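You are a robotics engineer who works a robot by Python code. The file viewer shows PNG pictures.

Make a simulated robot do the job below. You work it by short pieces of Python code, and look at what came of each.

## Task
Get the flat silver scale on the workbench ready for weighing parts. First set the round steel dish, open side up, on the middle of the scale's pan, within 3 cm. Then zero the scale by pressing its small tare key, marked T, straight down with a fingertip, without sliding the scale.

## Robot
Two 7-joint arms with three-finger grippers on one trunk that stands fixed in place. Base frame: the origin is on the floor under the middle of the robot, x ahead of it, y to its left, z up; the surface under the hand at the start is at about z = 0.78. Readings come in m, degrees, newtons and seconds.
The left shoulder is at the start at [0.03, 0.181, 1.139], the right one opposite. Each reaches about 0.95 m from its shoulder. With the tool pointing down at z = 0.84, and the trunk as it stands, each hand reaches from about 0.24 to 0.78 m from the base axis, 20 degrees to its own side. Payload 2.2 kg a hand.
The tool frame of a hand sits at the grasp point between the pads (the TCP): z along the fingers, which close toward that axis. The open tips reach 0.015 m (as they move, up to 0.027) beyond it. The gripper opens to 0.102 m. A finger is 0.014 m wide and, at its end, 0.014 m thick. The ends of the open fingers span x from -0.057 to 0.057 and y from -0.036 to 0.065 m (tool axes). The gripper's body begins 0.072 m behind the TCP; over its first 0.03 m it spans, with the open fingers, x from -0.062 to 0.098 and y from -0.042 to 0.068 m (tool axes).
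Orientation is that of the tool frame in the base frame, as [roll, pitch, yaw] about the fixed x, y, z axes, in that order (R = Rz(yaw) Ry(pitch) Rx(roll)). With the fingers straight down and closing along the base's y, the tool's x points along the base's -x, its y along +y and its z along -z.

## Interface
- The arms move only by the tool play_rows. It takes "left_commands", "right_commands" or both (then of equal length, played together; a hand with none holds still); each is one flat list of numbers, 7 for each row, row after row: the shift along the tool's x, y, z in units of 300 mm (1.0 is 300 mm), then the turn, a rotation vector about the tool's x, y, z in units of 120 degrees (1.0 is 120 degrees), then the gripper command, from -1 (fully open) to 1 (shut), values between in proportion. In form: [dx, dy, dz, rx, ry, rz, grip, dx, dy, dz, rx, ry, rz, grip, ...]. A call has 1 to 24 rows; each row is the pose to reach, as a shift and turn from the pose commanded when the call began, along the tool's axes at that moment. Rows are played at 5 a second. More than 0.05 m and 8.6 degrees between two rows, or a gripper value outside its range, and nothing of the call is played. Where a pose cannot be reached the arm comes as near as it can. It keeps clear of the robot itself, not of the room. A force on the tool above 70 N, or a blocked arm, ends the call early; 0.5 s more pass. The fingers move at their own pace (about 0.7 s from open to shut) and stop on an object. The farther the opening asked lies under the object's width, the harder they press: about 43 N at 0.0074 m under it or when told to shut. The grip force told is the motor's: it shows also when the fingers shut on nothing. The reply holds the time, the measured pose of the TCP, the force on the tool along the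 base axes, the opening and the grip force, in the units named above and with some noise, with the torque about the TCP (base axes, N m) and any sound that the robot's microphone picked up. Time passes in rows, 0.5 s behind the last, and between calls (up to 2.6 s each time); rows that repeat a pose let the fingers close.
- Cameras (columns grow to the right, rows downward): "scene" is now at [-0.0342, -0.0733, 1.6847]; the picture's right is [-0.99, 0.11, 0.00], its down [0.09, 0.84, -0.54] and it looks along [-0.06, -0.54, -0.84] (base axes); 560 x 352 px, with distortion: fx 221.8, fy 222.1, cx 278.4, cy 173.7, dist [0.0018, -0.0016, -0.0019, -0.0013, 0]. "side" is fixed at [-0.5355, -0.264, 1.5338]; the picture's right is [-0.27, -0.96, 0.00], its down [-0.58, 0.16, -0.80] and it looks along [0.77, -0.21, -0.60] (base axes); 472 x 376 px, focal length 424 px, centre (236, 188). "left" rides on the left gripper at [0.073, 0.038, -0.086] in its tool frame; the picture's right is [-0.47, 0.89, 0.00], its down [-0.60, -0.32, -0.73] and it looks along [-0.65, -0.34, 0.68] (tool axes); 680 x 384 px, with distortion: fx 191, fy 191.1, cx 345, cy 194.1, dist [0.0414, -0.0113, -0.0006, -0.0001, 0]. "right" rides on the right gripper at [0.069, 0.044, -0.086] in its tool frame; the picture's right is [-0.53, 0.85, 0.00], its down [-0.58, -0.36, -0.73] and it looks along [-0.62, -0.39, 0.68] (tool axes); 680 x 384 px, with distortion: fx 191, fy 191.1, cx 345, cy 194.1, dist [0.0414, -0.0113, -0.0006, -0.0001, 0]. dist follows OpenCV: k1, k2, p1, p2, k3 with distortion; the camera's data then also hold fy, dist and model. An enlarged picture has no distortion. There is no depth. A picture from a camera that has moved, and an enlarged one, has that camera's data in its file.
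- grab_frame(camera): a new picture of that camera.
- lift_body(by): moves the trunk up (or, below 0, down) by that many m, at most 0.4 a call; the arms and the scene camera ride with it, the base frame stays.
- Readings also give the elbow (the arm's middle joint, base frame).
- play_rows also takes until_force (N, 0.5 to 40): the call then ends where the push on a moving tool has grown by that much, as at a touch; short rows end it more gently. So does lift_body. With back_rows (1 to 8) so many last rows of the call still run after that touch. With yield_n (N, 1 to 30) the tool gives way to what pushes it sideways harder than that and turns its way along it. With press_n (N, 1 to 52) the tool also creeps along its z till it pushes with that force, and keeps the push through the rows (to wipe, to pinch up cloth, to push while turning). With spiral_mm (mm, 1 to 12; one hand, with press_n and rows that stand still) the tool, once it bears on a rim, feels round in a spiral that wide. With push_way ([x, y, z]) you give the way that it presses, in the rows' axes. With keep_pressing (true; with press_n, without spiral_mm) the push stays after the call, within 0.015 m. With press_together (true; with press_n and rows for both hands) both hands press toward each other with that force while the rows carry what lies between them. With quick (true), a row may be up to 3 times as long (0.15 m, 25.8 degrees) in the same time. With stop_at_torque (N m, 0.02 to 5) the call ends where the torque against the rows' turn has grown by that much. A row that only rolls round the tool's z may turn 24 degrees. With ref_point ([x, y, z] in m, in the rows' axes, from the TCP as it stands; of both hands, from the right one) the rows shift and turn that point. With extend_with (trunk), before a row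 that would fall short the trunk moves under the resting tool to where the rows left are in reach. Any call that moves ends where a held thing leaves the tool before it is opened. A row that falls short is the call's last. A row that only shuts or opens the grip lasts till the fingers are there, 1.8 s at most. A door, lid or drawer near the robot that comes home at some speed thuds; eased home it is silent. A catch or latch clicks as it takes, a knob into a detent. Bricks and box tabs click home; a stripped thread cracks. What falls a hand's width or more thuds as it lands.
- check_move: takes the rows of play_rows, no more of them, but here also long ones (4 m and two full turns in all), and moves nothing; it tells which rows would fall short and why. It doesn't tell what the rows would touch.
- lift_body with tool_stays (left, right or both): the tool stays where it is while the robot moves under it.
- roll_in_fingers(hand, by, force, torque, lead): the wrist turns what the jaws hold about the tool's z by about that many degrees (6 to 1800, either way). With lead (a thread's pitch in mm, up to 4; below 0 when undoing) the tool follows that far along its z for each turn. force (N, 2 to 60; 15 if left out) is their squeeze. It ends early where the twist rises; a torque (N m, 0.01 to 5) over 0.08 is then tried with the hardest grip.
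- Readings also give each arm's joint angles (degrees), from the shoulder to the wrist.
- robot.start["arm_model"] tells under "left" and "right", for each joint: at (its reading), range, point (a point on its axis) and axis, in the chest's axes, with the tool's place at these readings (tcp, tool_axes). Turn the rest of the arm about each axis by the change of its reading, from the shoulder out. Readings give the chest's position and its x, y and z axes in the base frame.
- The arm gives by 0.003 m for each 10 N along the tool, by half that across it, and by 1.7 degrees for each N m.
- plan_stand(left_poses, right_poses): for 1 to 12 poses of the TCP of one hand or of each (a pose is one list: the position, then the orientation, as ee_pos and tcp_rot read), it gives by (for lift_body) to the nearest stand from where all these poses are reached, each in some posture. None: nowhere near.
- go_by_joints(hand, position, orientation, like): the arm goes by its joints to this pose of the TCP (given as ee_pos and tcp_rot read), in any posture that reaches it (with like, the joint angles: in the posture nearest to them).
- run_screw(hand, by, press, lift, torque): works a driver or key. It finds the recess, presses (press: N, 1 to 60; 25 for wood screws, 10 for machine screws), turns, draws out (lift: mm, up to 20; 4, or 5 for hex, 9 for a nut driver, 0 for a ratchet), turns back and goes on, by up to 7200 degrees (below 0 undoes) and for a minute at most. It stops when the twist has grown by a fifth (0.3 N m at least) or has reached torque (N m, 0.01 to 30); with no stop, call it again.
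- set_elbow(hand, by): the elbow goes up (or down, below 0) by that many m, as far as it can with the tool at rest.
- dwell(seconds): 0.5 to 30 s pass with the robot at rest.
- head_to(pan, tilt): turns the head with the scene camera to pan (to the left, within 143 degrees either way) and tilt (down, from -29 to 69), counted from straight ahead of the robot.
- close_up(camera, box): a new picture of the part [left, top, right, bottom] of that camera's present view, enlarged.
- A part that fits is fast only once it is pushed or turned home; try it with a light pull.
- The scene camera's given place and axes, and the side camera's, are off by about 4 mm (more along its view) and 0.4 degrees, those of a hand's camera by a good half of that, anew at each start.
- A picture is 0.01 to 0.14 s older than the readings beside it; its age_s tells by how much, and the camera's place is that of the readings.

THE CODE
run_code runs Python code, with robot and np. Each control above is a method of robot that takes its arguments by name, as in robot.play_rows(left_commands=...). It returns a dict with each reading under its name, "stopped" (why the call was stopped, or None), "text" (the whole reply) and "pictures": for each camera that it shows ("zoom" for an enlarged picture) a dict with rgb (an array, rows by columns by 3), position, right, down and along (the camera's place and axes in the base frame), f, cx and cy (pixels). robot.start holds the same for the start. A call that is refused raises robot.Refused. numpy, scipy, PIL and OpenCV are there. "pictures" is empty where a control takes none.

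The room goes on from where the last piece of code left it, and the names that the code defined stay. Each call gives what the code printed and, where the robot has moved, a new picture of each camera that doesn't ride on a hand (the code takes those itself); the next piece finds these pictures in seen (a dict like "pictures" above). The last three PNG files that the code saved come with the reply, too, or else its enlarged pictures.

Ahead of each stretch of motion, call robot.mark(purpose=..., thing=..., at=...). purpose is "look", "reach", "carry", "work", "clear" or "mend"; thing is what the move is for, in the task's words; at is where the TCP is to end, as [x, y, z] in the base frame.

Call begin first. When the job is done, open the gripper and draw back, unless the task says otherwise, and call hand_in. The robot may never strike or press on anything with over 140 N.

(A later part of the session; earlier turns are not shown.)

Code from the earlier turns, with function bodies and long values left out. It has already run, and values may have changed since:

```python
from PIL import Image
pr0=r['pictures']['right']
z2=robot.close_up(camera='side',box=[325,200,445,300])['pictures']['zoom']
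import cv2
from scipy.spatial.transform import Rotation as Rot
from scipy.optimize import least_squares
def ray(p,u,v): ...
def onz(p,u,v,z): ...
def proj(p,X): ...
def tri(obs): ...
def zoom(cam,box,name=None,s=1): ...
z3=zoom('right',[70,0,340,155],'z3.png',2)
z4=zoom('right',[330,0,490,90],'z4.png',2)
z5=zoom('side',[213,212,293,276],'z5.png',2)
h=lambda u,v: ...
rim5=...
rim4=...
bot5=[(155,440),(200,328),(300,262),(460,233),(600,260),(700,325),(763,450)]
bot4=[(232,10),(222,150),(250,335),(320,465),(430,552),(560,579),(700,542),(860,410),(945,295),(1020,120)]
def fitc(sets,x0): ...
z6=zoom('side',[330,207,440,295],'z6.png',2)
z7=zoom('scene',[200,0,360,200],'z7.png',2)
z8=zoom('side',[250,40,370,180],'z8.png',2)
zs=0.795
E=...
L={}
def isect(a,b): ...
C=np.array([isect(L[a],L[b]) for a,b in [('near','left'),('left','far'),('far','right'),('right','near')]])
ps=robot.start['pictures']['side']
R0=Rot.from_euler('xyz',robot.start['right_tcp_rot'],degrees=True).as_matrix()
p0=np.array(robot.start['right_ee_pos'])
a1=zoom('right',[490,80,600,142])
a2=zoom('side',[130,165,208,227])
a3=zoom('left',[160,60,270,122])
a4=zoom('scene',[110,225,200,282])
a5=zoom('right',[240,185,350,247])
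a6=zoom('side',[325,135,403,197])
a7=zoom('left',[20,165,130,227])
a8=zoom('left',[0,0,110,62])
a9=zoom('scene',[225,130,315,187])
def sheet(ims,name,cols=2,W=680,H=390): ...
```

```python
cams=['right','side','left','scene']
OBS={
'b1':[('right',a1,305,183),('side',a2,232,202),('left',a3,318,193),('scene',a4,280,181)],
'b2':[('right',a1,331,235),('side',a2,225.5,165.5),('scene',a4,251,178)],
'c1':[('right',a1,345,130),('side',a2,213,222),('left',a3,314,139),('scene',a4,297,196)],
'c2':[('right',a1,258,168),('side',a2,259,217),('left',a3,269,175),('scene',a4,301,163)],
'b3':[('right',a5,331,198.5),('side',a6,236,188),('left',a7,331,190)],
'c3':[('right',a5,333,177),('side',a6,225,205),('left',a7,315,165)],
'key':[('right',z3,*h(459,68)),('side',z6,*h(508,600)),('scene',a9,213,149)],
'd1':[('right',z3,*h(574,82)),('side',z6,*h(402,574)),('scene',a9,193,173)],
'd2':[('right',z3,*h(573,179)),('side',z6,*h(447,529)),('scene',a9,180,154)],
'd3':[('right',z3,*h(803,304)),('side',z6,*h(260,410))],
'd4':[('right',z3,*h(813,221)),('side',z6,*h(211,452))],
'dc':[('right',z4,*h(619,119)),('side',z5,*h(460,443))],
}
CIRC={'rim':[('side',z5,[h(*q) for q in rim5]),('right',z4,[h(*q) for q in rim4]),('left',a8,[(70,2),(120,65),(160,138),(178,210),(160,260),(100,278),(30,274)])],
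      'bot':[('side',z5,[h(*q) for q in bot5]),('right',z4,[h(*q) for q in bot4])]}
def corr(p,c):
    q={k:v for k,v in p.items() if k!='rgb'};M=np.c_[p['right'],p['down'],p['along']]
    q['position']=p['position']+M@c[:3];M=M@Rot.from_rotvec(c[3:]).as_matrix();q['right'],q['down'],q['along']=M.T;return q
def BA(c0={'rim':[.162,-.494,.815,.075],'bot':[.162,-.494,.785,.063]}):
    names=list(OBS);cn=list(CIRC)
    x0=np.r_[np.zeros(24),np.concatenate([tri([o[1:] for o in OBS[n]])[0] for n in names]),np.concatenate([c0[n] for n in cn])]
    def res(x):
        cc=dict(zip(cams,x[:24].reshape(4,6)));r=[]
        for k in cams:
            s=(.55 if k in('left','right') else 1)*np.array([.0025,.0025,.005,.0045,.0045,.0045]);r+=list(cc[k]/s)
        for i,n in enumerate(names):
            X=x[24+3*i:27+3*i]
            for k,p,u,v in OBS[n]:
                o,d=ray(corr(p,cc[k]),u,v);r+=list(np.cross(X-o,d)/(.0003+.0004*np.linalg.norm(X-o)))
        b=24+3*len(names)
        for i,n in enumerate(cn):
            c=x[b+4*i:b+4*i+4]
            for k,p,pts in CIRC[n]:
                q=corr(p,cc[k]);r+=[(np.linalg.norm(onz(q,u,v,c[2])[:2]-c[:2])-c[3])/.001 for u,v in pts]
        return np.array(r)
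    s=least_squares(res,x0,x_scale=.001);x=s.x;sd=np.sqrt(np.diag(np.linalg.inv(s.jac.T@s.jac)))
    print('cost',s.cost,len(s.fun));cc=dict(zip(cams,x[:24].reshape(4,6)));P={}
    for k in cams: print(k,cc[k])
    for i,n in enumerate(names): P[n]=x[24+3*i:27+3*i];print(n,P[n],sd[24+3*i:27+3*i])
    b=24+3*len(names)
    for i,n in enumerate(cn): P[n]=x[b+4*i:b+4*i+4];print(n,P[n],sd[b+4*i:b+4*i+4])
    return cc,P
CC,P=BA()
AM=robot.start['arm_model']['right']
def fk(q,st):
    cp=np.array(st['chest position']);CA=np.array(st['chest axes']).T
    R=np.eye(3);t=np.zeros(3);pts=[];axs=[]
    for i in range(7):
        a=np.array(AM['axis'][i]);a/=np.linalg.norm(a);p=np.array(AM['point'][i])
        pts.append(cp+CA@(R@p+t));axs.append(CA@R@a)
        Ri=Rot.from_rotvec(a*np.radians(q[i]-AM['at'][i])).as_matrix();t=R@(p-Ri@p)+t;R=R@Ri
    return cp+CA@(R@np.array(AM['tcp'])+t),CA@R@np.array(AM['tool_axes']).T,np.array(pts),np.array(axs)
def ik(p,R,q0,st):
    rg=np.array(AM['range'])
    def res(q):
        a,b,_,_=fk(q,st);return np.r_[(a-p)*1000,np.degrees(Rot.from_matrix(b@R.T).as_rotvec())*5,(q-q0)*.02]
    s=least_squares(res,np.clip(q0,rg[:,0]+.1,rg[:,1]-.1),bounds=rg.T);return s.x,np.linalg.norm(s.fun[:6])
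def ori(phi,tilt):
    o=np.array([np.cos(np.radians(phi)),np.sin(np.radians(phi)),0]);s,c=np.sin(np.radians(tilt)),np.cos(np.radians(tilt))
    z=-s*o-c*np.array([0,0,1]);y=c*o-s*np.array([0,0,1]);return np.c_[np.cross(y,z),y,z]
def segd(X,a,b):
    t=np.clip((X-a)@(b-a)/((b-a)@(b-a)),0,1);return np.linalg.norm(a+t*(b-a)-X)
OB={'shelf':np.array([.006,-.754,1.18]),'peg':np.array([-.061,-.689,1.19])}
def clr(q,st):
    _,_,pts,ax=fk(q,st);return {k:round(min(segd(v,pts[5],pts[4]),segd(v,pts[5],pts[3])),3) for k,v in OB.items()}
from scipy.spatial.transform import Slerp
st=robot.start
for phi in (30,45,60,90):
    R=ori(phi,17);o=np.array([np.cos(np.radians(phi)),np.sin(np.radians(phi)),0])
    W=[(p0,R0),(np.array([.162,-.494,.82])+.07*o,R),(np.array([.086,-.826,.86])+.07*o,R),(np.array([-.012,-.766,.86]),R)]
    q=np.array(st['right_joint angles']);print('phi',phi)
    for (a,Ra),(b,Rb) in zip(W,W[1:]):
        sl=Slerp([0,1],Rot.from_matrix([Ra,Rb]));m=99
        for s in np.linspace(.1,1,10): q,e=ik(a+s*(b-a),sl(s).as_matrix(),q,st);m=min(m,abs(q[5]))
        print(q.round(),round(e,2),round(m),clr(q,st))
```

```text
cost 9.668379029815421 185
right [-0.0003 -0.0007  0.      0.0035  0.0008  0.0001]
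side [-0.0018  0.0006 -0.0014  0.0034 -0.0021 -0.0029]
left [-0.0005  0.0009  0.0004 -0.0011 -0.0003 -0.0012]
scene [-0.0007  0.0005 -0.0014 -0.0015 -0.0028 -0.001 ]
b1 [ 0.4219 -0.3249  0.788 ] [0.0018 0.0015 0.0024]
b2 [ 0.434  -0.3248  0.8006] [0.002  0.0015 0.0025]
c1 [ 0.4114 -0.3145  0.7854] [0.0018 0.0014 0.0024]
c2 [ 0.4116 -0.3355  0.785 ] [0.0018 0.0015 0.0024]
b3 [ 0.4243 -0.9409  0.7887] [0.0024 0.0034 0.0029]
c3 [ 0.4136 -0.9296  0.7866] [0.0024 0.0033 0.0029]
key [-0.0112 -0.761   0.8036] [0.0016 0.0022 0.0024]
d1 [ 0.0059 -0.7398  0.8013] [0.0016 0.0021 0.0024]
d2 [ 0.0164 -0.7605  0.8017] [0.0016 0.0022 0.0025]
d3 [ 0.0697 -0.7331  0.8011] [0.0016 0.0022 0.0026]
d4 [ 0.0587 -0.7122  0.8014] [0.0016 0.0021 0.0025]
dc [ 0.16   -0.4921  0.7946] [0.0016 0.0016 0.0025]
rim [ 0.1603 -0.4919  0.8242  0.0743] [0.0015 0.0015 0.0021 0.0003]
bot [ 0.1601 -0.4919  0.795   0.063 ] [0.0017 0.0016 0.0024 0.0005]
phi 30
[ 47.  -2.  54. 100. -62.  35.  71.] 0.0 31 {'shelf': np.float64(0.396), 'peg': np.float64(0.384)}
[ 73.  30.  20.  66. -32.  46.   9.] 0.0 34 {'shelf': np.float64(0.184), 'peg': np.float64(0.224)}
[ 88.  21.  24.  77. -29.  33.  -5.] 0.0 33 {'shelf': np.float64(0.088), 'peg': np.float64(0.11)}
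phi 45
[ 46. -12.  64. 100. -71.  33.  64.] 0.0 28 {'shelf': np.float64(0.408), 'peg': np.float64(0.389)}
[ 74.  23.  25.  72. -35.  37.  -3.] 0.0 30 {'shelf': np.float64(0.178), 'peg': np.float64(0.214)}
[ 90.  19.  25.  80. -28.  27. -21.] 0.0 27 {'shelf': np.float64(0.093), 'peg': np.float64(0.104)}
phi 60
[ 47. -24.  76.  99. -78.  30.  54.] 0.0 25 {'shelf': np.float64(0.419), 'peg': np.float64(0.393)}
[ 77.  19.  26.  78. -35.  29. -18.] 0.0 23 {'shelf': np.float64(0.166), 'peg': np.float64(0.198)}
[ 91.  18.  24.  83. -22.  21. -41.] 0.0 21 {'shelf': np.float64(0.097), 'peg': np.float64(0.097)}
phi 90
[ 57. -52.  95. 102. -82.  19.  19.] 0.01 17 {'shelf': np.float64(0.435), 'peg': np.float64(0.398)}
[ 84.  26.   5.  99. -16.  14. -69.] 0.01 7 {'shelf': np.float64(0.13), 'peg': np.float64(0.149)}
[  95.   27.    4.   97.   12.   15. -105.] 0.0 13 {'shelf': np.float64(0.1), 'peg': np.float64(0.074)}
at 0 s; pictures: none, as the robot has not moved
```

```python
q5=corr(z5,CC['side'])
pts=[(170,535),(230,605),(330,658),(470,679),(600,657),(700,600),(745,545)]
s=least_squares(lambda x:[np.linalg.norm(onz(q5,*h(*q),x[0])[:2]-P['dc'][:2])-x[1] for q in pts],[.79,.06]);print('outer bottom',s.x,s.fun)
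pts=[(115,350),(150,260),(300,146),(460,118),(600,138),(700,185),(812,355)]
s=least_squares(lambda x:[np.linalg.norm(onz(q5,*h(*q),x[0])[:2]-P['dc'][:2])-x[1] for q in pts],[.81,.06]);print('bend',s.x,s.fun)
def pose(r): return np.array(r['right_ee_pos']),Rot.from_euler('xyz',r['right_tcp_rot'],degrees=True).as_matrix()
G=lambda w:float(np.clip(1-2*w/.102,-1,1))
def rows(path,base):
    p,R=base;out=[]
    for a,Ra,g in path: out+=list(R.T@(a-p)/.3)+list(np.degrees(Rot.from_matrix(R.T@Ra).as_rotvec())/120)+[g]
    return [float(v) for v in out]
def bez(Ps,s):
    Ps=np.array(Ps,float)
    while len(Ps)>1: Ps=Ps[:-1]*(1-s)+Ps[1:]*s
    return Ps[0]
def curve(Ps,Ra,Rb,ga,gb,n):
    S=np.linspace(0,1,300);B=np.array([bez(Ps,s) for s in S]);Lc=np.r_[0,np.cumsum(np.linalg.norm(np.diff(B,axis=0),axis=1))]
    sl=Slerp([0,1],Rot.from_matrix([Ra,Rb]));out=[]
    for i in range(1,n+1):
        t=i/n;e=min(1,t*t*(3-2*t));out.append((bez(Ps,np.interp(e*Lc[-1],Lc,S)),sl(e).as_matrix(),ga+(gb-ga)*min(1,t*1.5)))
    return out
def play(path,**k):
    global CMD,last
    last=robot.play_rows(right_commands=rows(path,CMD),**k);CMD=(path[-1][0],path[-1][1])
    print('\n'.join(l for l in last['text'].split('\n') if not l.startswith('left')))
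    a,b=pose(last);print('stopped',last['stopped'],'err',a-CMD[0],np.degrees(Rot.from_matrix(b@CMD[1].T).as_rotvec()))
    return last
CMD=(p0,R0)
PHI=45;o=np.array([np.cos(np.radians(PHI)),np.sin(np.radians(PHI)),0]);up=np.array([0,0,1.])
Rg=ori(PHI,17)
dc=P['dc'].copy()
wall=dc+o*.0662+up*.009   # wall point level with the fingertips
pg=wall-Rg[:,1]*.0027-Rg[:,2]*.026
pre=pg-Rg[:,2]*.05
print(pg,pre)
path1=curve([p0,pre-Rg[:,2]*.07,pre],R0,Rg,-1,G(.034),11)
print(robot.check_move(right_commands=rows(path1,CMD))['text'])
```

```text
outer bottom [0.7936 0.064 ] [ 0.0004  0.0006  0.0003 -0.0002 -0.0003 -0.0004 -0.0004]
bend [0.8217 0.0705] [ 0.0001 -0.0014 -0.001  -0.0001  0.0008  0.0009  0.0007]
[ 0.2104 -0.4417  0.8293] [ 0.2207 -0.4314  0.8771]
every row is in reach
at 0 s; pictures: scene, side
```

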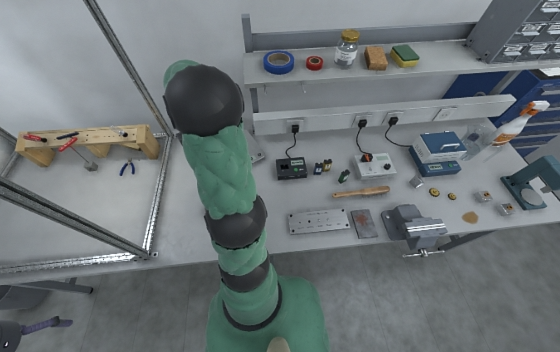

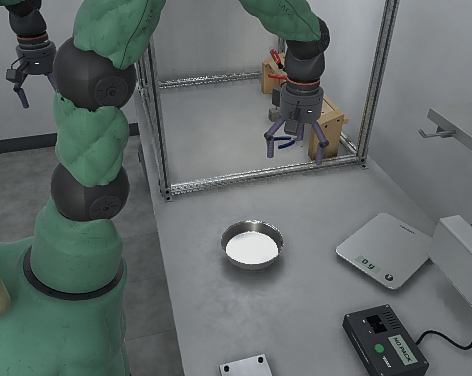

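```python
robot.mark(purpose='reach',thing='round steel dish',at=[float(v) for v in pg])
play(path1)
pr1=robot.grab_frame(camera='right')['pictures']['right']
Image.fromarray(pr1['rgb']).resize((1360,768),Image.LANCZOS).save('r1.png')
b1=zoom('right',[170,90,470,260],'b1.png',2)
b2=zoom('side',[185,165,315,275],'b2.png',2)
```

```text
t: 2.8
right_ee_pos: [0.2188, -0.4324, 0.8753]
right_tcp_rot: [-162.9, 0.0, 135.1]
right_force: [-1.1, 0.4, 0.2]
right_torque: [-0.01, -0.02, -0.01]
right_opening: 0.0318
right_grasp_force: 0.0
right_joint angles: [41.0, -10.2, 46.9, 114.0, -65.9, 35.6, 63.6]
right_elbow: [0.1128, -0.3557, 1.4086]
right joints allow a turn about the tool's z of: [130.0, -250.0]
trunk travel left (down, up): [-0.223, 0.317]
chest position: [0.004, -0.0019, 1.1387]
chest axes: [[1.0, 0.0, -0.0023], [0.0, 1.0, 0.0015], [0.0023, -0.0015, 1.0]]
head pan, tilt: [-96.3, 57.1]
stopped None err [-0.0019 -0.001  -0.0018] [-0.0708  0.0706  0.1   ]
at 3 s; pictures: scene, side, r1.png, b1.png, b2.png
```

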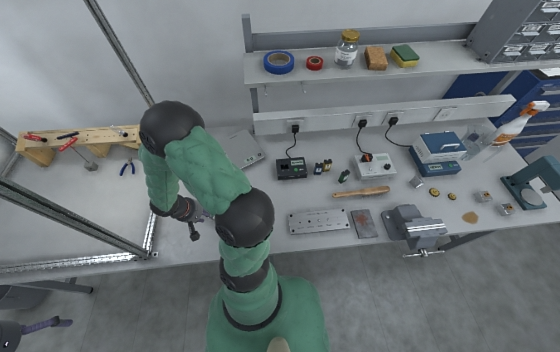

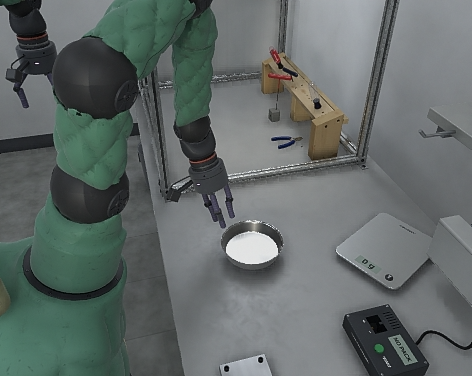

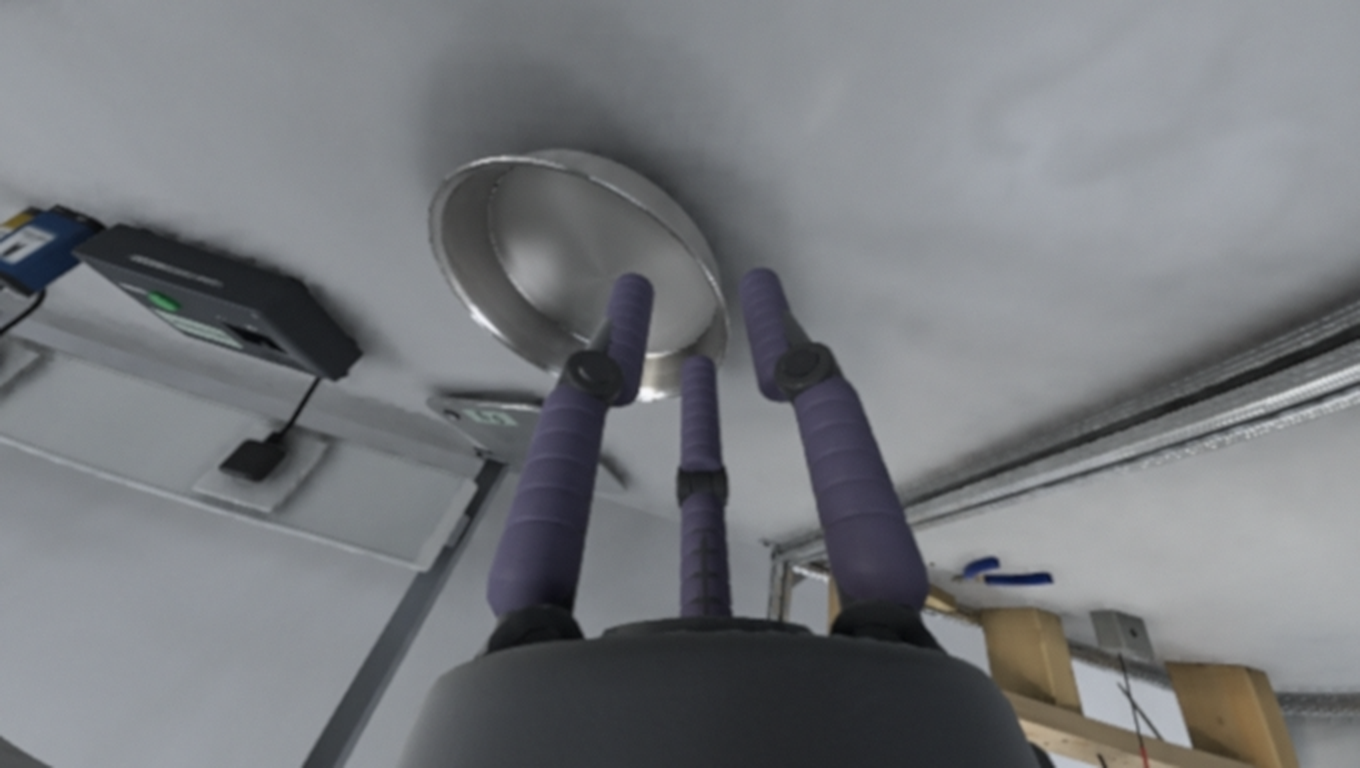

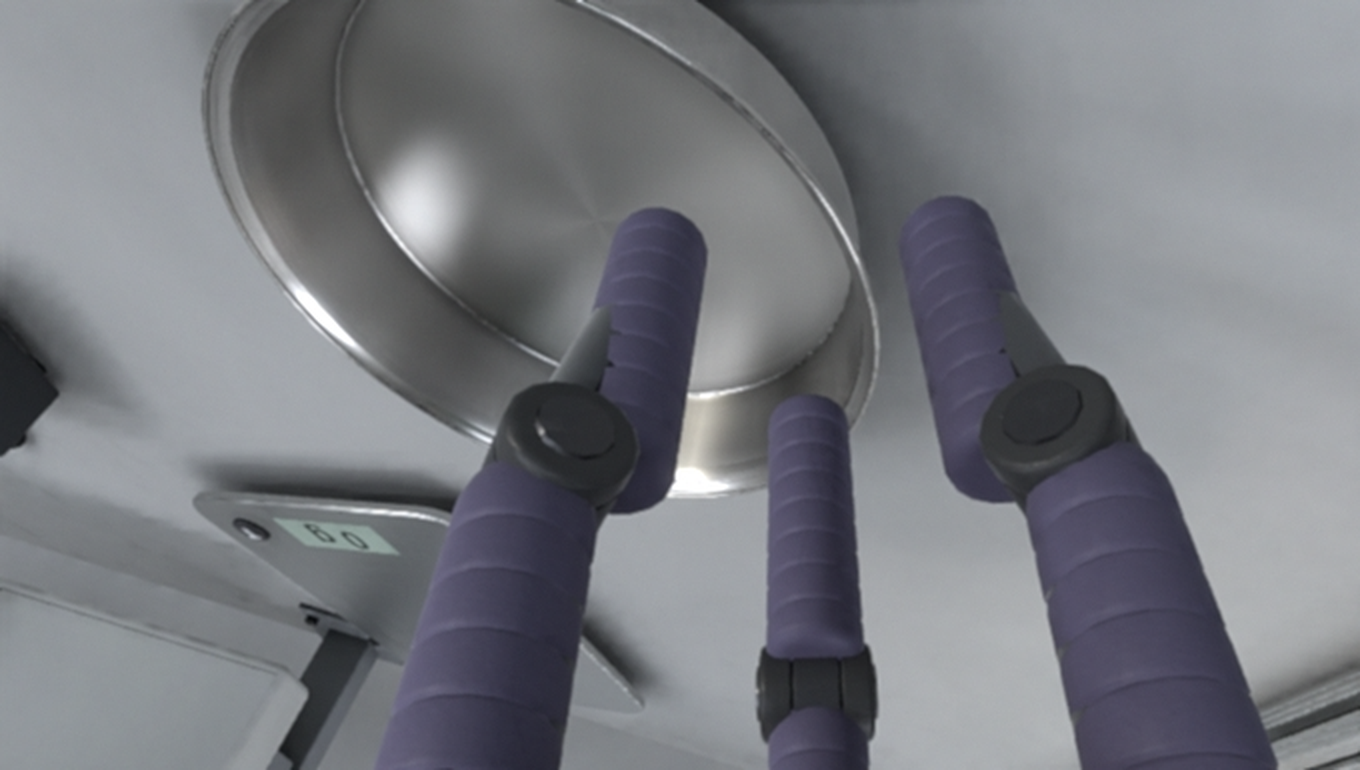

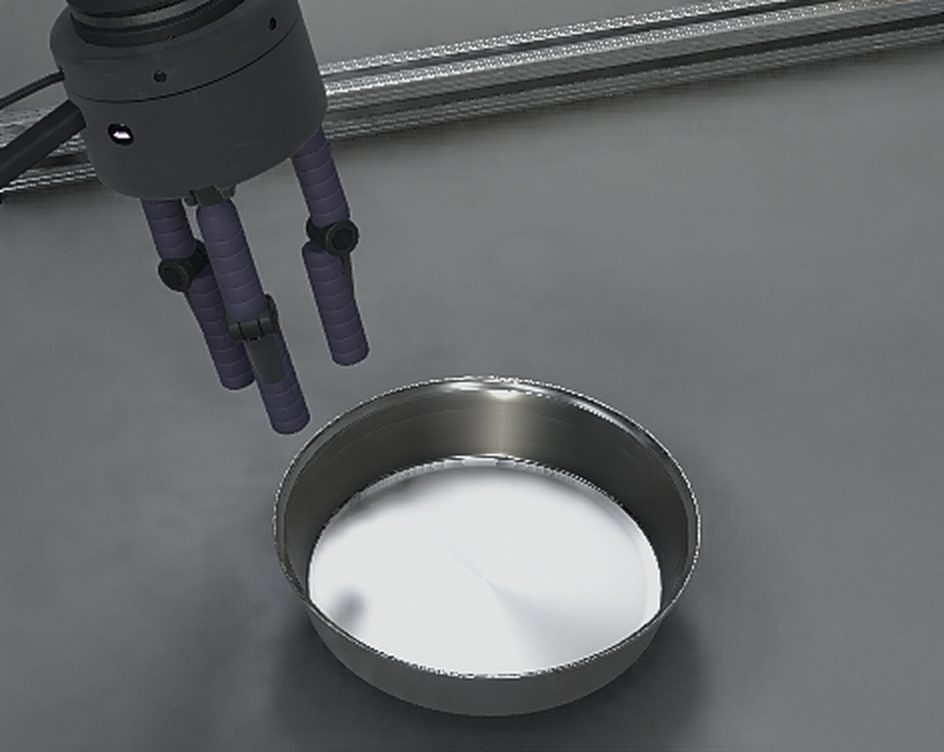

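```python
OBS['dc'].append(('right',b1,*h(595,221)))
OBS['key'].append(('right',b1,*h(251,531)))
OBS['d1'].append(('right',b1,*h(272,517)));OBS['d2'].append(('right',b1,*h(307,546)));OBS['d3'].append(('right',b1,*h(401,556)));OBS['d4'].append(('right',b1,*h(369,527)))
CIRC['rim'].append(('right',b1,[h(*q) for q in [(235,10),(202,100),(225,200),(290,300),(380,380),(480,439),(700,498),(865,405),(880,340)]]))
CIRC['bot'].append(('right',b1,[h(*q) for q in [(355,10),(337,85),(365,190),(440,284),(540,355),(720,394),(800,362)]]))
CC,P=BA()
p1,R1=pose(last)
qb1=corr(b1,CC['right']);qb2=corr(b2,CC['side'])
def overlay(z,q,sets,name,s=2):
    im=cv2.resize(z['rgb'],None,fx=s,fy=s,interpolation=cv2.INTER_CUBIC)
    for X in sets:
        for u,v in (proj(q,X)+.5)*s-.5: cv2.circle(im,(int(round(u)),int(round(v))),1,(255,40,40),-1)
    Image.fromarray(im).save(name)
th=np.linspace(0,2*np.pi,30)
def tips(p,R,w,zt):
    r=w/2+.007;return [p+(R@np.c_[r*np.cos(a)+.007*np.cos(th),r*np.sin(a)+.007*np.sin(th),0*th+zt].T).T for a in np.radians([90,-30,210])]
def circ(c,n=90):
    t=np.linspace(0,2*np.pi,n);return np.c_[c[0]+c[3]*np.cos(t),c[1]+c[3]*np.sin(t),0*t+c[2]]
S=tips(p1,R1,.0318,.026)+[circ(P['rim'])]
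overlay(b1,qb1,S,'o1.png');overlay(b2,qb2,S,'o2.png')
c1=zoom('scene',[205,118,285,178],'c1.png',2)
```

```text
cost 17.40365515042334 219
right [-0.0015 -0.0006  0.0017  0.0045 -0.0005 -0.0005]
side [-0.0014  0.0003  0.0001  0.0023 -0.0009 -0.0045]
left [-0.0009  0.0011  0.0013 -0.0008 -0.0008 -0.0008]
scene [-0.0007  0.0003 -0.     -0.0004 -0.0029 -0.0016]
b1 [ 0.4221 -0.3268  0.7859] [0.0009 0.0007 0.0015]
b2 [ 0.4343 -0.3267  0.7985] [0.0012 0.0008 0.0017]
c1 [ 0.4116 -0.3164  0.7833] [0.0009 0.0007 0.0015]
c2 [ 0.4118 -0.3375  0.783 ] [0.0009 0.0007 0.0015]
b3 [ 0.424  -0.9428  0.7877] [0.0014 0.0016 0.002 ]
c3 [ 0.4133 -0.9315  0.7855] [0.0014 0.0016 0.002 ]
key [-0.0111 -0.7628  0.8031] [0.0014 0.0008 0.0014]
d1 [ 0.0057 -0.7414  0.801 ] [0.0014 0.0008 0.0014]
d2 [ 0.0165 -0.7621  0.8016] [0.0013 0.0008 0.0014]
d3 [ 0.0696 -0.7346  0.8015] [0.0012 0.0008 0.0014]
d4 [ 0.0586 -0.7139  0.8011] [0.0013 0.0008 0.0013]
dc [ 0.1597 -0.494   0.7937] [0.001  0.0006 0.0012]
rim [ 0.1601 -0.4937  0.823   0.0743] [0.001  0.0005 0.0011 0.0002]
bot [ 0.1599 -0.4939  0.7939  0.0629] [0.001  0.0006 0.0012 0.0004]
at 3 s; pictures: o1.png, o2.png, c1.png
```

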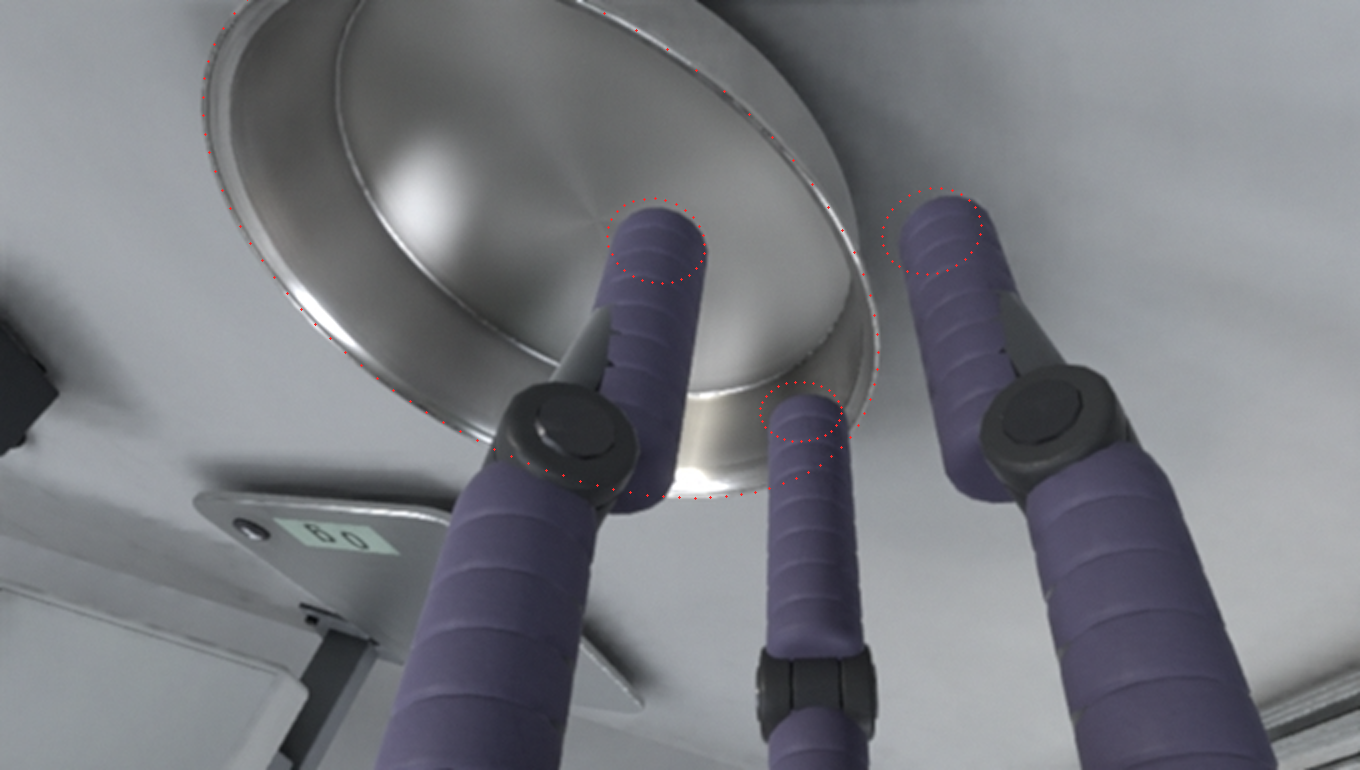

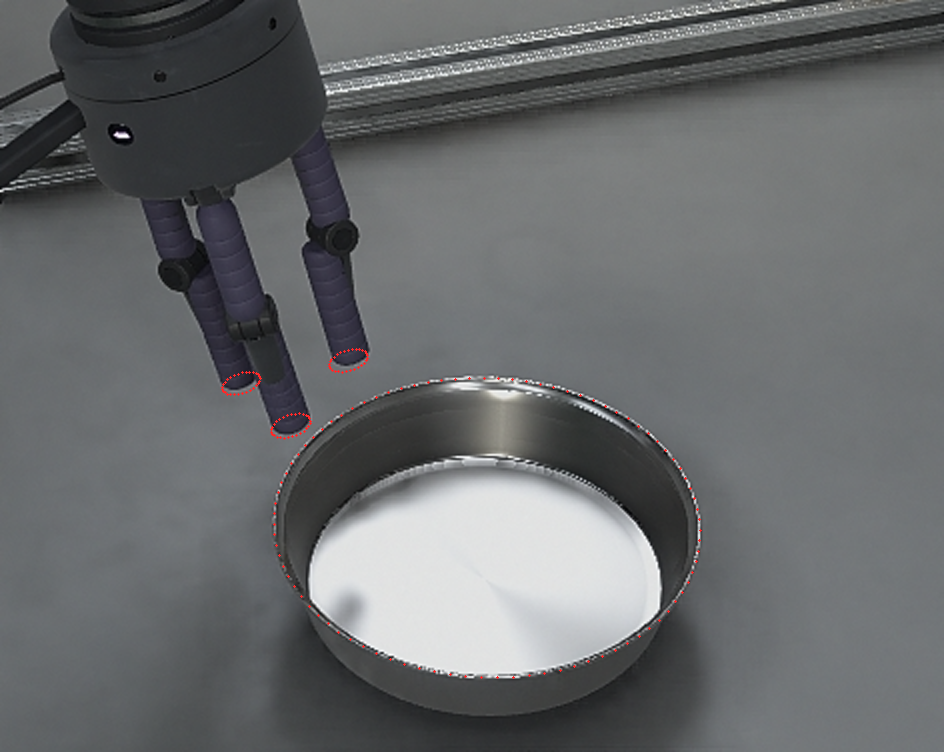

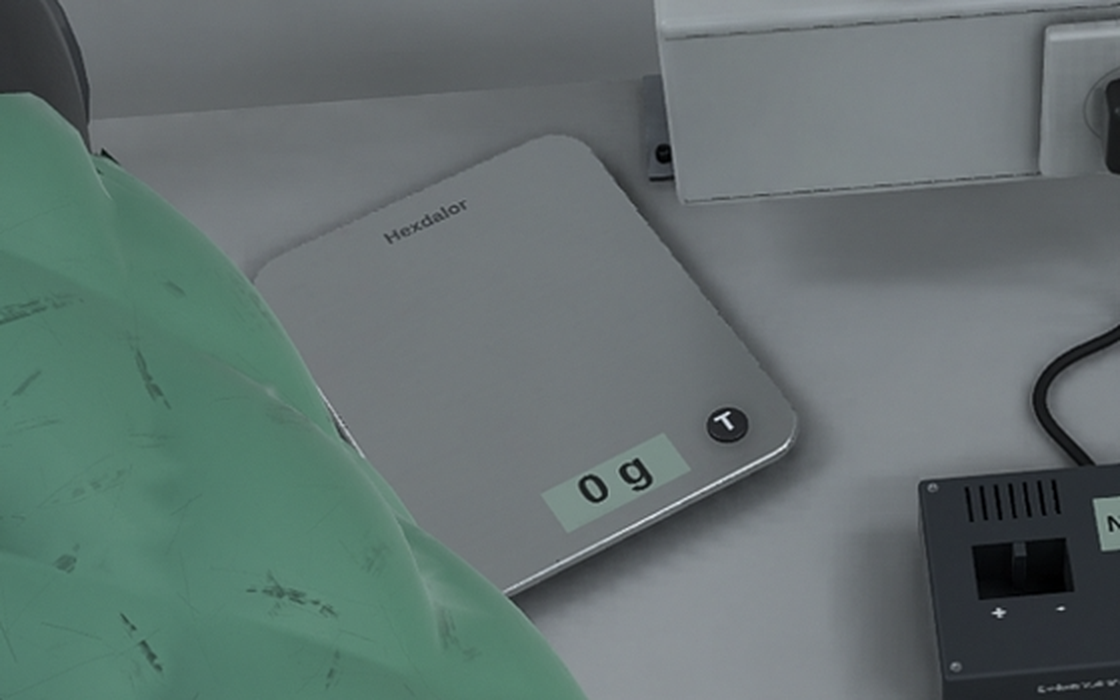

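```python
dc=P['dc'].copy();dc[:2]=P['rim'][:2]
wall=dc+o*.0657+up*.008
pg=wall-Rg[:,1]*.0027-Rg[:,2]*.026
CMD=pose(last)
robot.mark(purpose='reach',thing='round steel dish',at=[float(v) for v in pg])
path=curve([CMD[0],pg],CMD[1],Rg,G(.034),G(.034),6)
path+=[(pg,Rg,G(.034)),(pg,Rg,1.),(pg,Rg,1.)]
play(path)
pG,RG=pose(last)
d1=zoom('right',[130,90,470,330],'d1.png',2)
d2=zoom('side',[200,195,300,280],'d2.png',2)
overlay(d1,corr(d1,CC['right']),[circ(P['rim'])],'d1.png');overlay(d2,corr(d2,CC['side']),[circ(P['rim'])],'d2.png')
```

```text
t: 5.6
right_ee_pos: [0.2096, -0.4432, 0.8288]
right_tcp_rot: [-162.4, 0.2, 134.2]
right_force: [-2.1, 0.9, 2.9]
right_mean force: [-0.92, 0.09, 1.03]
right_torque: [-0.29, 0.17, -0.24]
right_opening: 0.0061
right_grasp_force: 43.0
right_joint angles: [45.3, -6.8, 54.0, 107.6, -74.5, 32.9, 70.3]
right_elbow: [0.1319, -0.3737, 1.3713]
right joints allow a turn about the tool's z of: [130.0, -260.0]
trunk travel left (down, up): [-0.223, 0.317]
chest position: [0.0035, -0.0009, 1.1367]
chest axes: [[1.0, -0.0001, -0.0021], [0.0001, 1.0, 0.0013], [0.0021, -0.0013, 1.0]]
head pan, tilt: [-96.3, 57.1]
stopped None err [-0.0005  0.0005  0.0015] [-0.5637  0.2868 -0.801 ]
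at 6 s; pictures: scene, side, d1.png, d2.png
```

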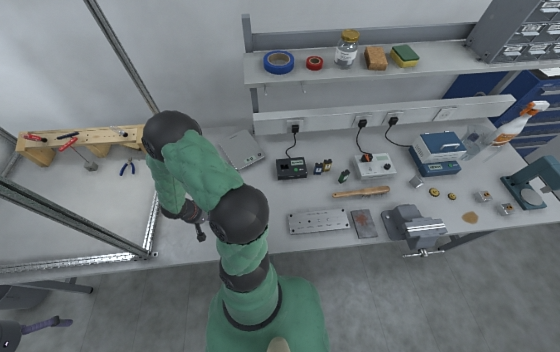

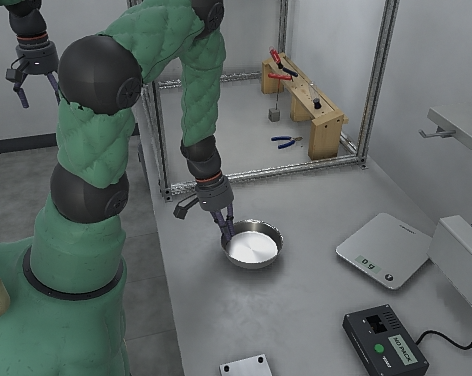

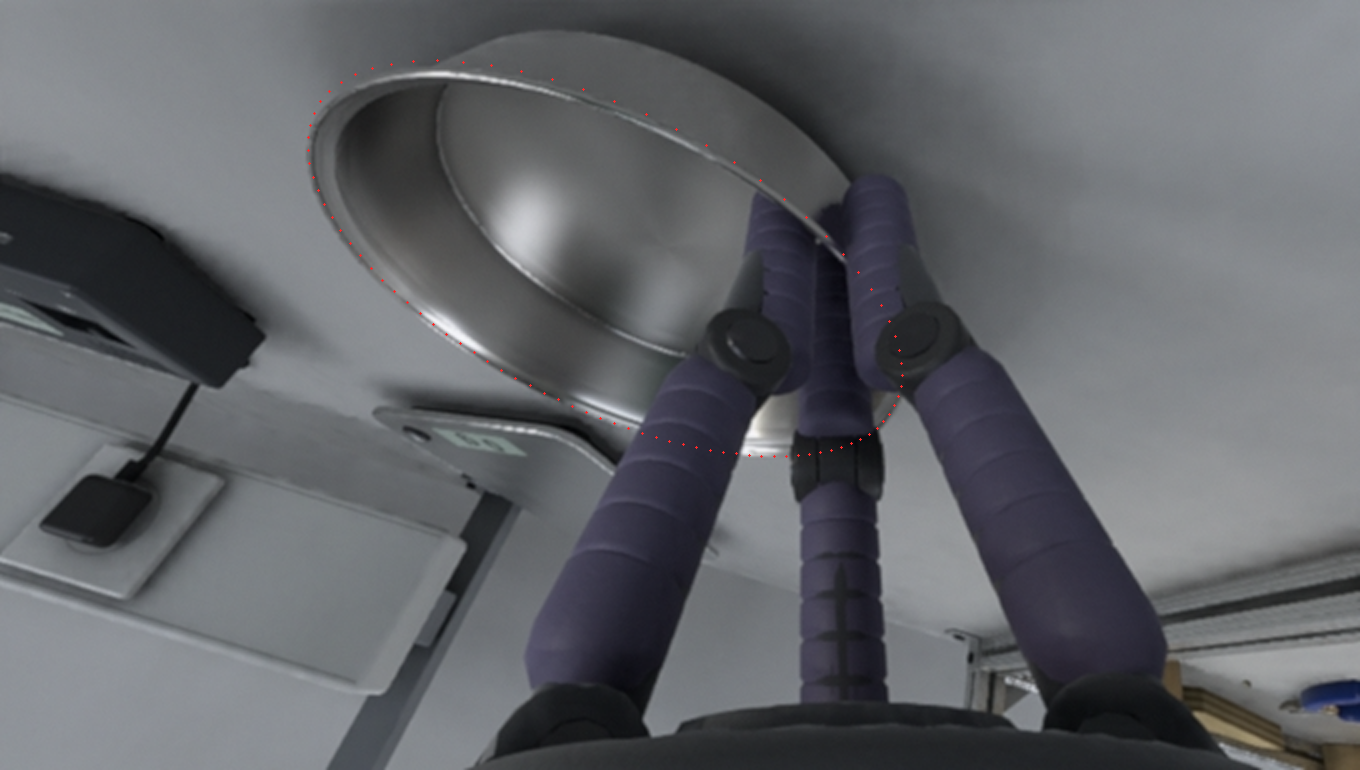

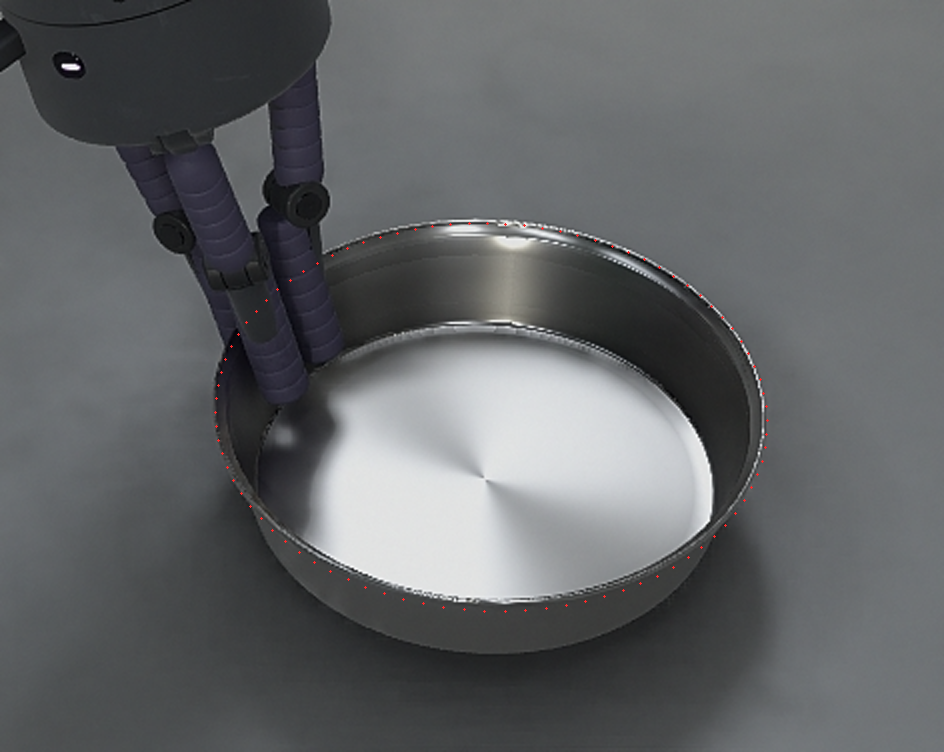

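```python
zs=.8013
q6=corr(z6,CC['side']);qc1=corr(c1,CC['scene']);q3=corr(z3,CC['right'])
E2={'far':[(290,254),(400,201),(530,140)],'right':[(600,157),(690,275),(785,396)],'near':[(770,452),(650,518),(520,587)],'left':[(320,395),(345,440)]}
for k,v in E.items():
    Q=np.array([onz(q6,*h(*q),zs)[:2] for q in v]+[onz(qc1,*h(*q),zs)[:2] for q in E2[k]]);c=Q.mean(0);sv=np.linalg.svd(Q-c);d=sv[2][0];L[k]=(c,d);print(k,c,np.degrees(np.arctan2(d[1],d[0])),sv[1][1])
C=np.array([isect(L[a],L[b]) for a,b in [('near','left'),('left','far'),('far','right'),('right','near')]])
SC=C.mean(0);U=(C[1]+C[2]-C[0]-C[3]);U/=np.linalg.norm(U);V=np.array([-U[1],U[0]])
print(C,SC,U,V,[np.linalg.norm(C[i]-C[i-1]) for i in range(4)])
duct,e=tri([(qc1,*h(681,204)),(q6,*h(828,398)),(q3,*h(262,374))]);print('duct',duct,e)
for k in ('key','d1','d2','d3','d4'): print(k,(P[k][:2]-SC)@U,(P[k][:2]-SC)@V)
T=SC+.012*U+.003*V;print(T,np.linalg.norm(T-duct[:2])-.075,np.linalg.norm(T-P['key'][:2])-.075)
dcG,e=tri([(corr(d1,CC['right']),*h(662,247)),(corr(d2,CC['side']),*h(487,479))]);print(dcG,e)
```

```text
left [ 0.1521 -0.7783] -62.71152152763406 0.0025833963128839895
far [ 0.1245 -0.9104] -152.18848210785688 0.0021486586612463237
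right [-0.0048 -0.8396] 116.75529913155825 0.0011693622253253011
near [ 0.0218 -0.7191] -151.47675134953678 0.0008101271087430203
[[ 0.0997 -0.6767]
 [ 0.1998 -0.8707]
 [ 0.0506 -0.9494]
 [-0.0468 -0.7563]] [ 0.0758 -0.8133] [ 0.4544 -0.8908] [0.8908 0.4544] [np.float64(0.16673170208502766), np.float64(0.21832185225051728), np.float64(0.16871261560588188), np.float64(0.2162784079781117)]
duct [ 0.0009 -0.856   0.8411] [np.float64(0.0009117791480276821), np.float64(0.00020163013400864194), np.float64(0.0008399564438535037)]
key -0.0844420735210539 -0.054521428644756446
d1 -0.09597086228442 -0.02981200453642383
d2 -0.07251929595451109 -0.02956350183779668
d3 -0.07295120868831842 0.030285515657911388
d4 -0.09637096498968088 0.0297970250013509
[ 0.0839 -0.8226] 0.01444557257669897 0.037293313685072826
[ 0.1604 -0.4936  0.7949] [np.float64(4.7474260885084355e-05), np.float64(4.74742608849362e-05)]
at 6 s; pictures: none, as the robot has not moved
```

```python
pp=pg+np.r_[T-dc[:2],.020]
hov=pp+up*.018
path=curve([pg,pg+up*.10,hov+np.array([.025,.04,.04]),hov],Rg,Rg,1.,1.,16)
print(robot.check_move(right_commands=rows(path,CMD))['text'])
print(min(np.linalg.norm((a-pg+dc)[:2]-duct[:2]) for a,_,_ in path)-.075)
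robot.mark(purpose='carry',thing='round steel dish',at=[float(v) for v in pp])
play(path)
print(clr(last['right_joint angles'],last))
e1=zoom('right',[130,90,470,330],'e1.png',2)
e2=zoom('side',[325,185,450,295],'e2.png',2)
e3=zoom('scene',[205,118,285,178],'e3.png',2)
```

```text
every row is in reach
0.01444557257669897
t: 9.4
right_ee_pos: [0.1353, -0.7727, 0.8665]
right_tcp_rot: [-163.5, 0.1, 134.5]
right_force: [0.4, 0.4, -3.2]
right_torque: [0.16, -0.12, 0.01]
right_opening: 0.0056
right_grasp_force: 43.0
right_joint angles: [74.2, 24.3, 17.6, 79.1, -34.8, 35.9, -2.3]
right_elbow: [0.0939, -0.4857, 1.3299]
right joints allow a turn about the tool's z of: [180.0, -170.0]
trunk travel left (down, up): [-0.223, 0.317]
chest position: [0.0022, -0.0028, 1.1377]
chest axes: [[1.0, 0.0, -0.0022], [0.0, 1.0, 0.0029], [0.0022, -0.0029, 1.0]]
head pan, tilt: [-96.3, 57.1]
stopped None err [ 0.0014 -0.0001  0.0012] [ 0.281  -0.4255 -0.4996]
{'shelf': np.float64(0.175), 'peg': np.float64(0.212)}
at 9 s; pictures: scene, side, e1.png, e2.png, e3.png
```

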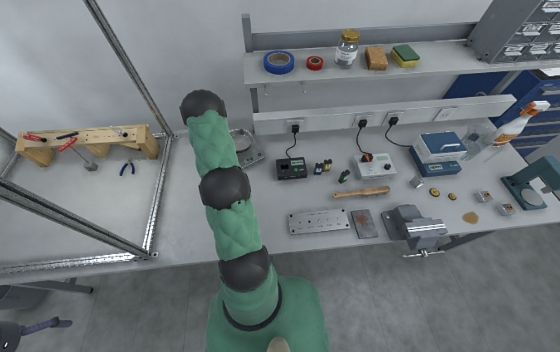

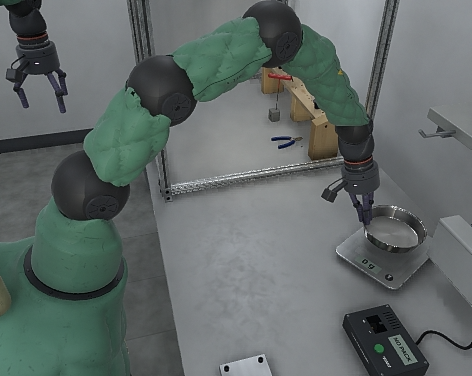

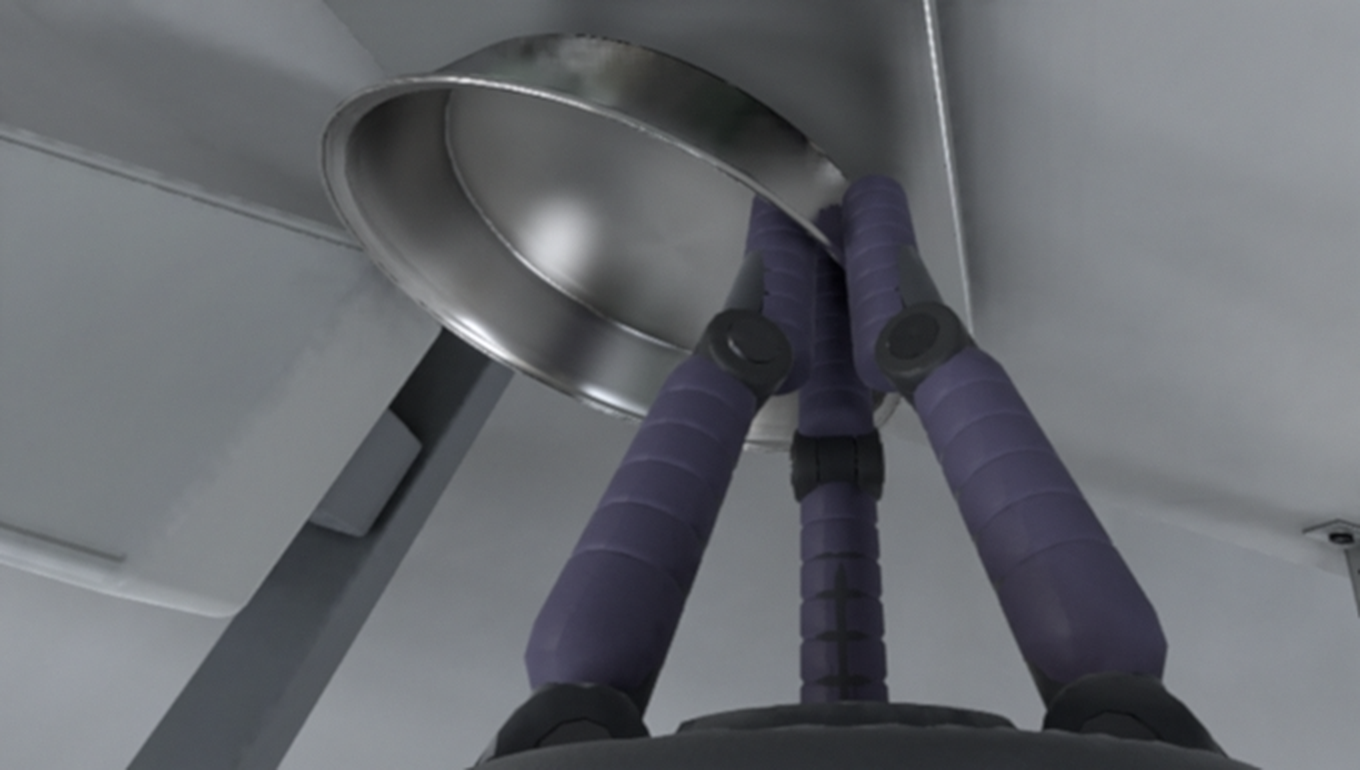

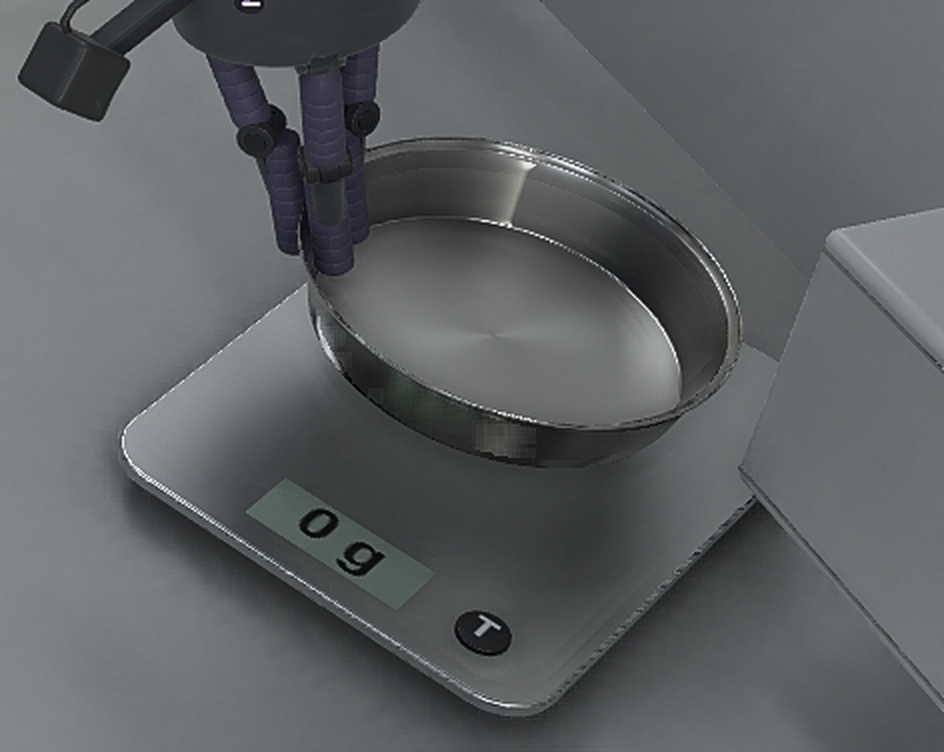

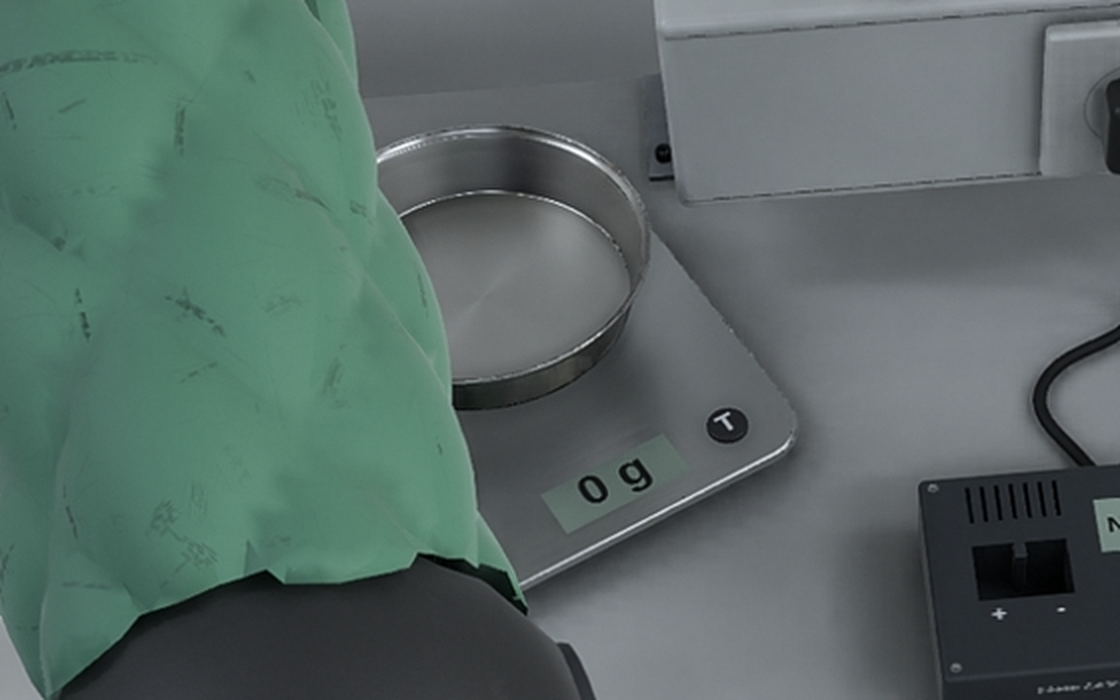

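```python
qe1,qe2,qe3=corr(e1,CC['right']),corr(e2,CC['side']),corr(e3,CC['scene'])
sets=[(qe1,[(321,160),(340,103),(400,76),(350,238),(420,310),(510,371),(620,417),(770,451)]),
(qe2,[(370,147),(450,137),(550,151),(650,196),(720,265),(742,335),(715,392),(660,421),(580,431),(480,416),(390,374),(325,312)]),
(qe3,[(380,150),(430,130),(490,124),(560,134),(620,172),(650,240),(635,295),(590,345),(530,371),(460,383)])]
def fit3(sets,c0):
    def res(x):
        n=np.array([x[3],x[4],1]);n/=np.linalg.norm(n);r=[]
        for q,pts in sets:
            for uv in pts:
                a,d=ray(q,*h(*uv));X=a+d*((x[:3]-a)@n)/(d@n);r.append(np.linalg.norm(X-x[:3])-.0743)
        return r
    s=least_squares(res,np.r_[c0,0,0]);n=np.array([s.x[3],s.x[4],1]);n/=np.linalg.norm(n);return s.x[:3],n,np.std(s.fun)
cR,nR,e=fit3(sets,[.085,-.82,.86]);print(cR,nR,np.degrees(np.arccos(nR[2])),e)
print(tri([(qe2,*h(493,336)),(qe3,*h(479,303))]),cR-nR*.0293)
```

```text
[ 0.0881 -0.8229  0.858 ] [-0.0129 -0.033   0.9994] 2.028628970553272 0.0015546978753929585
(array([ 0.09  , -0.8212,  0.8277]), [np.float64(0.00100938965645093), np.float64(0.001009389656451112)]) [ 0.0884 -0.822   0.8287]
at 9 s; pictures: none, as the robot has not moved
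```

```python
CMD=pose(last);pa,Ra=CMD
ax=np.cross(nR,up);Rc=Rot.from_rotvec(ax).as_matrix()
cb=cR-nR*.0293
tgt=np.r_[T+[.001,.001],.814]
pb=tgt+Rc@(pa-cb);Rb=Rc@Ra
path=curve([pa,pb+up*.006],Ra,Rb,1.,1.,3)+[(pb+up*z,Rb,1.) for z in np.arange(.004,-.0081,-.0015)]
robot.mark(purpose='carry',thing='round steel dish',at=[float(v) for v in pb])
print(pb)
play(path,until_force=3.5)
f2=zoom('side',[325,185,450,295],'f2.png',2)
f1=zoom('right',[130,90,470,330],'f1.png',2)
```

```text
[ 0.1323 -0.7712  0.8495]
t: 12.1
right_ee_pos: [0.13, -0.771, 0.8458]
right_tcp_rot: [-161.1, 1.2, 134.7]
right_force: [-0.4, -1.9, -2.3]
right_torque: [0.08, -0.1, 0.02]
right_opening: 0.0056
right_grasp_force: 43.3
right_joint angles: [74.2, 24.5, 20.3, 79.2, -41.8, 32.5, 4.9]
right_elbow: [0.092, -0.4919, 1.3194]
right joints allow a turn about the tool's z of: [170.0, -180.0]
trunk travel left (down, up): [-0.223, 0.317]
chest position: [0.0022, -0.0028, 1.1376]
chest axes: [[1.0, 0.0, -0.0022], [0.0, 1.0, 0.0029], [0.0022, -0.0029, 1.0]]
head pan, tilt: [-96.3, 57.1]
stopped in row 11 (right hand): the force on the tool changed by as much as was asked; the commanded pose now lies on the row's line, as far along as the tool got
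stopped stopped in row 11 (right hand): the force on the tool changed by as much as was asked; the commanded pose now lies on the row's line, as far along as the tool got err [-0.0023  0.0002  0.0043] [-0.5781  0.201   0.1732]
at 12 s; pictures: scene, side, f2.png, f1.png
```

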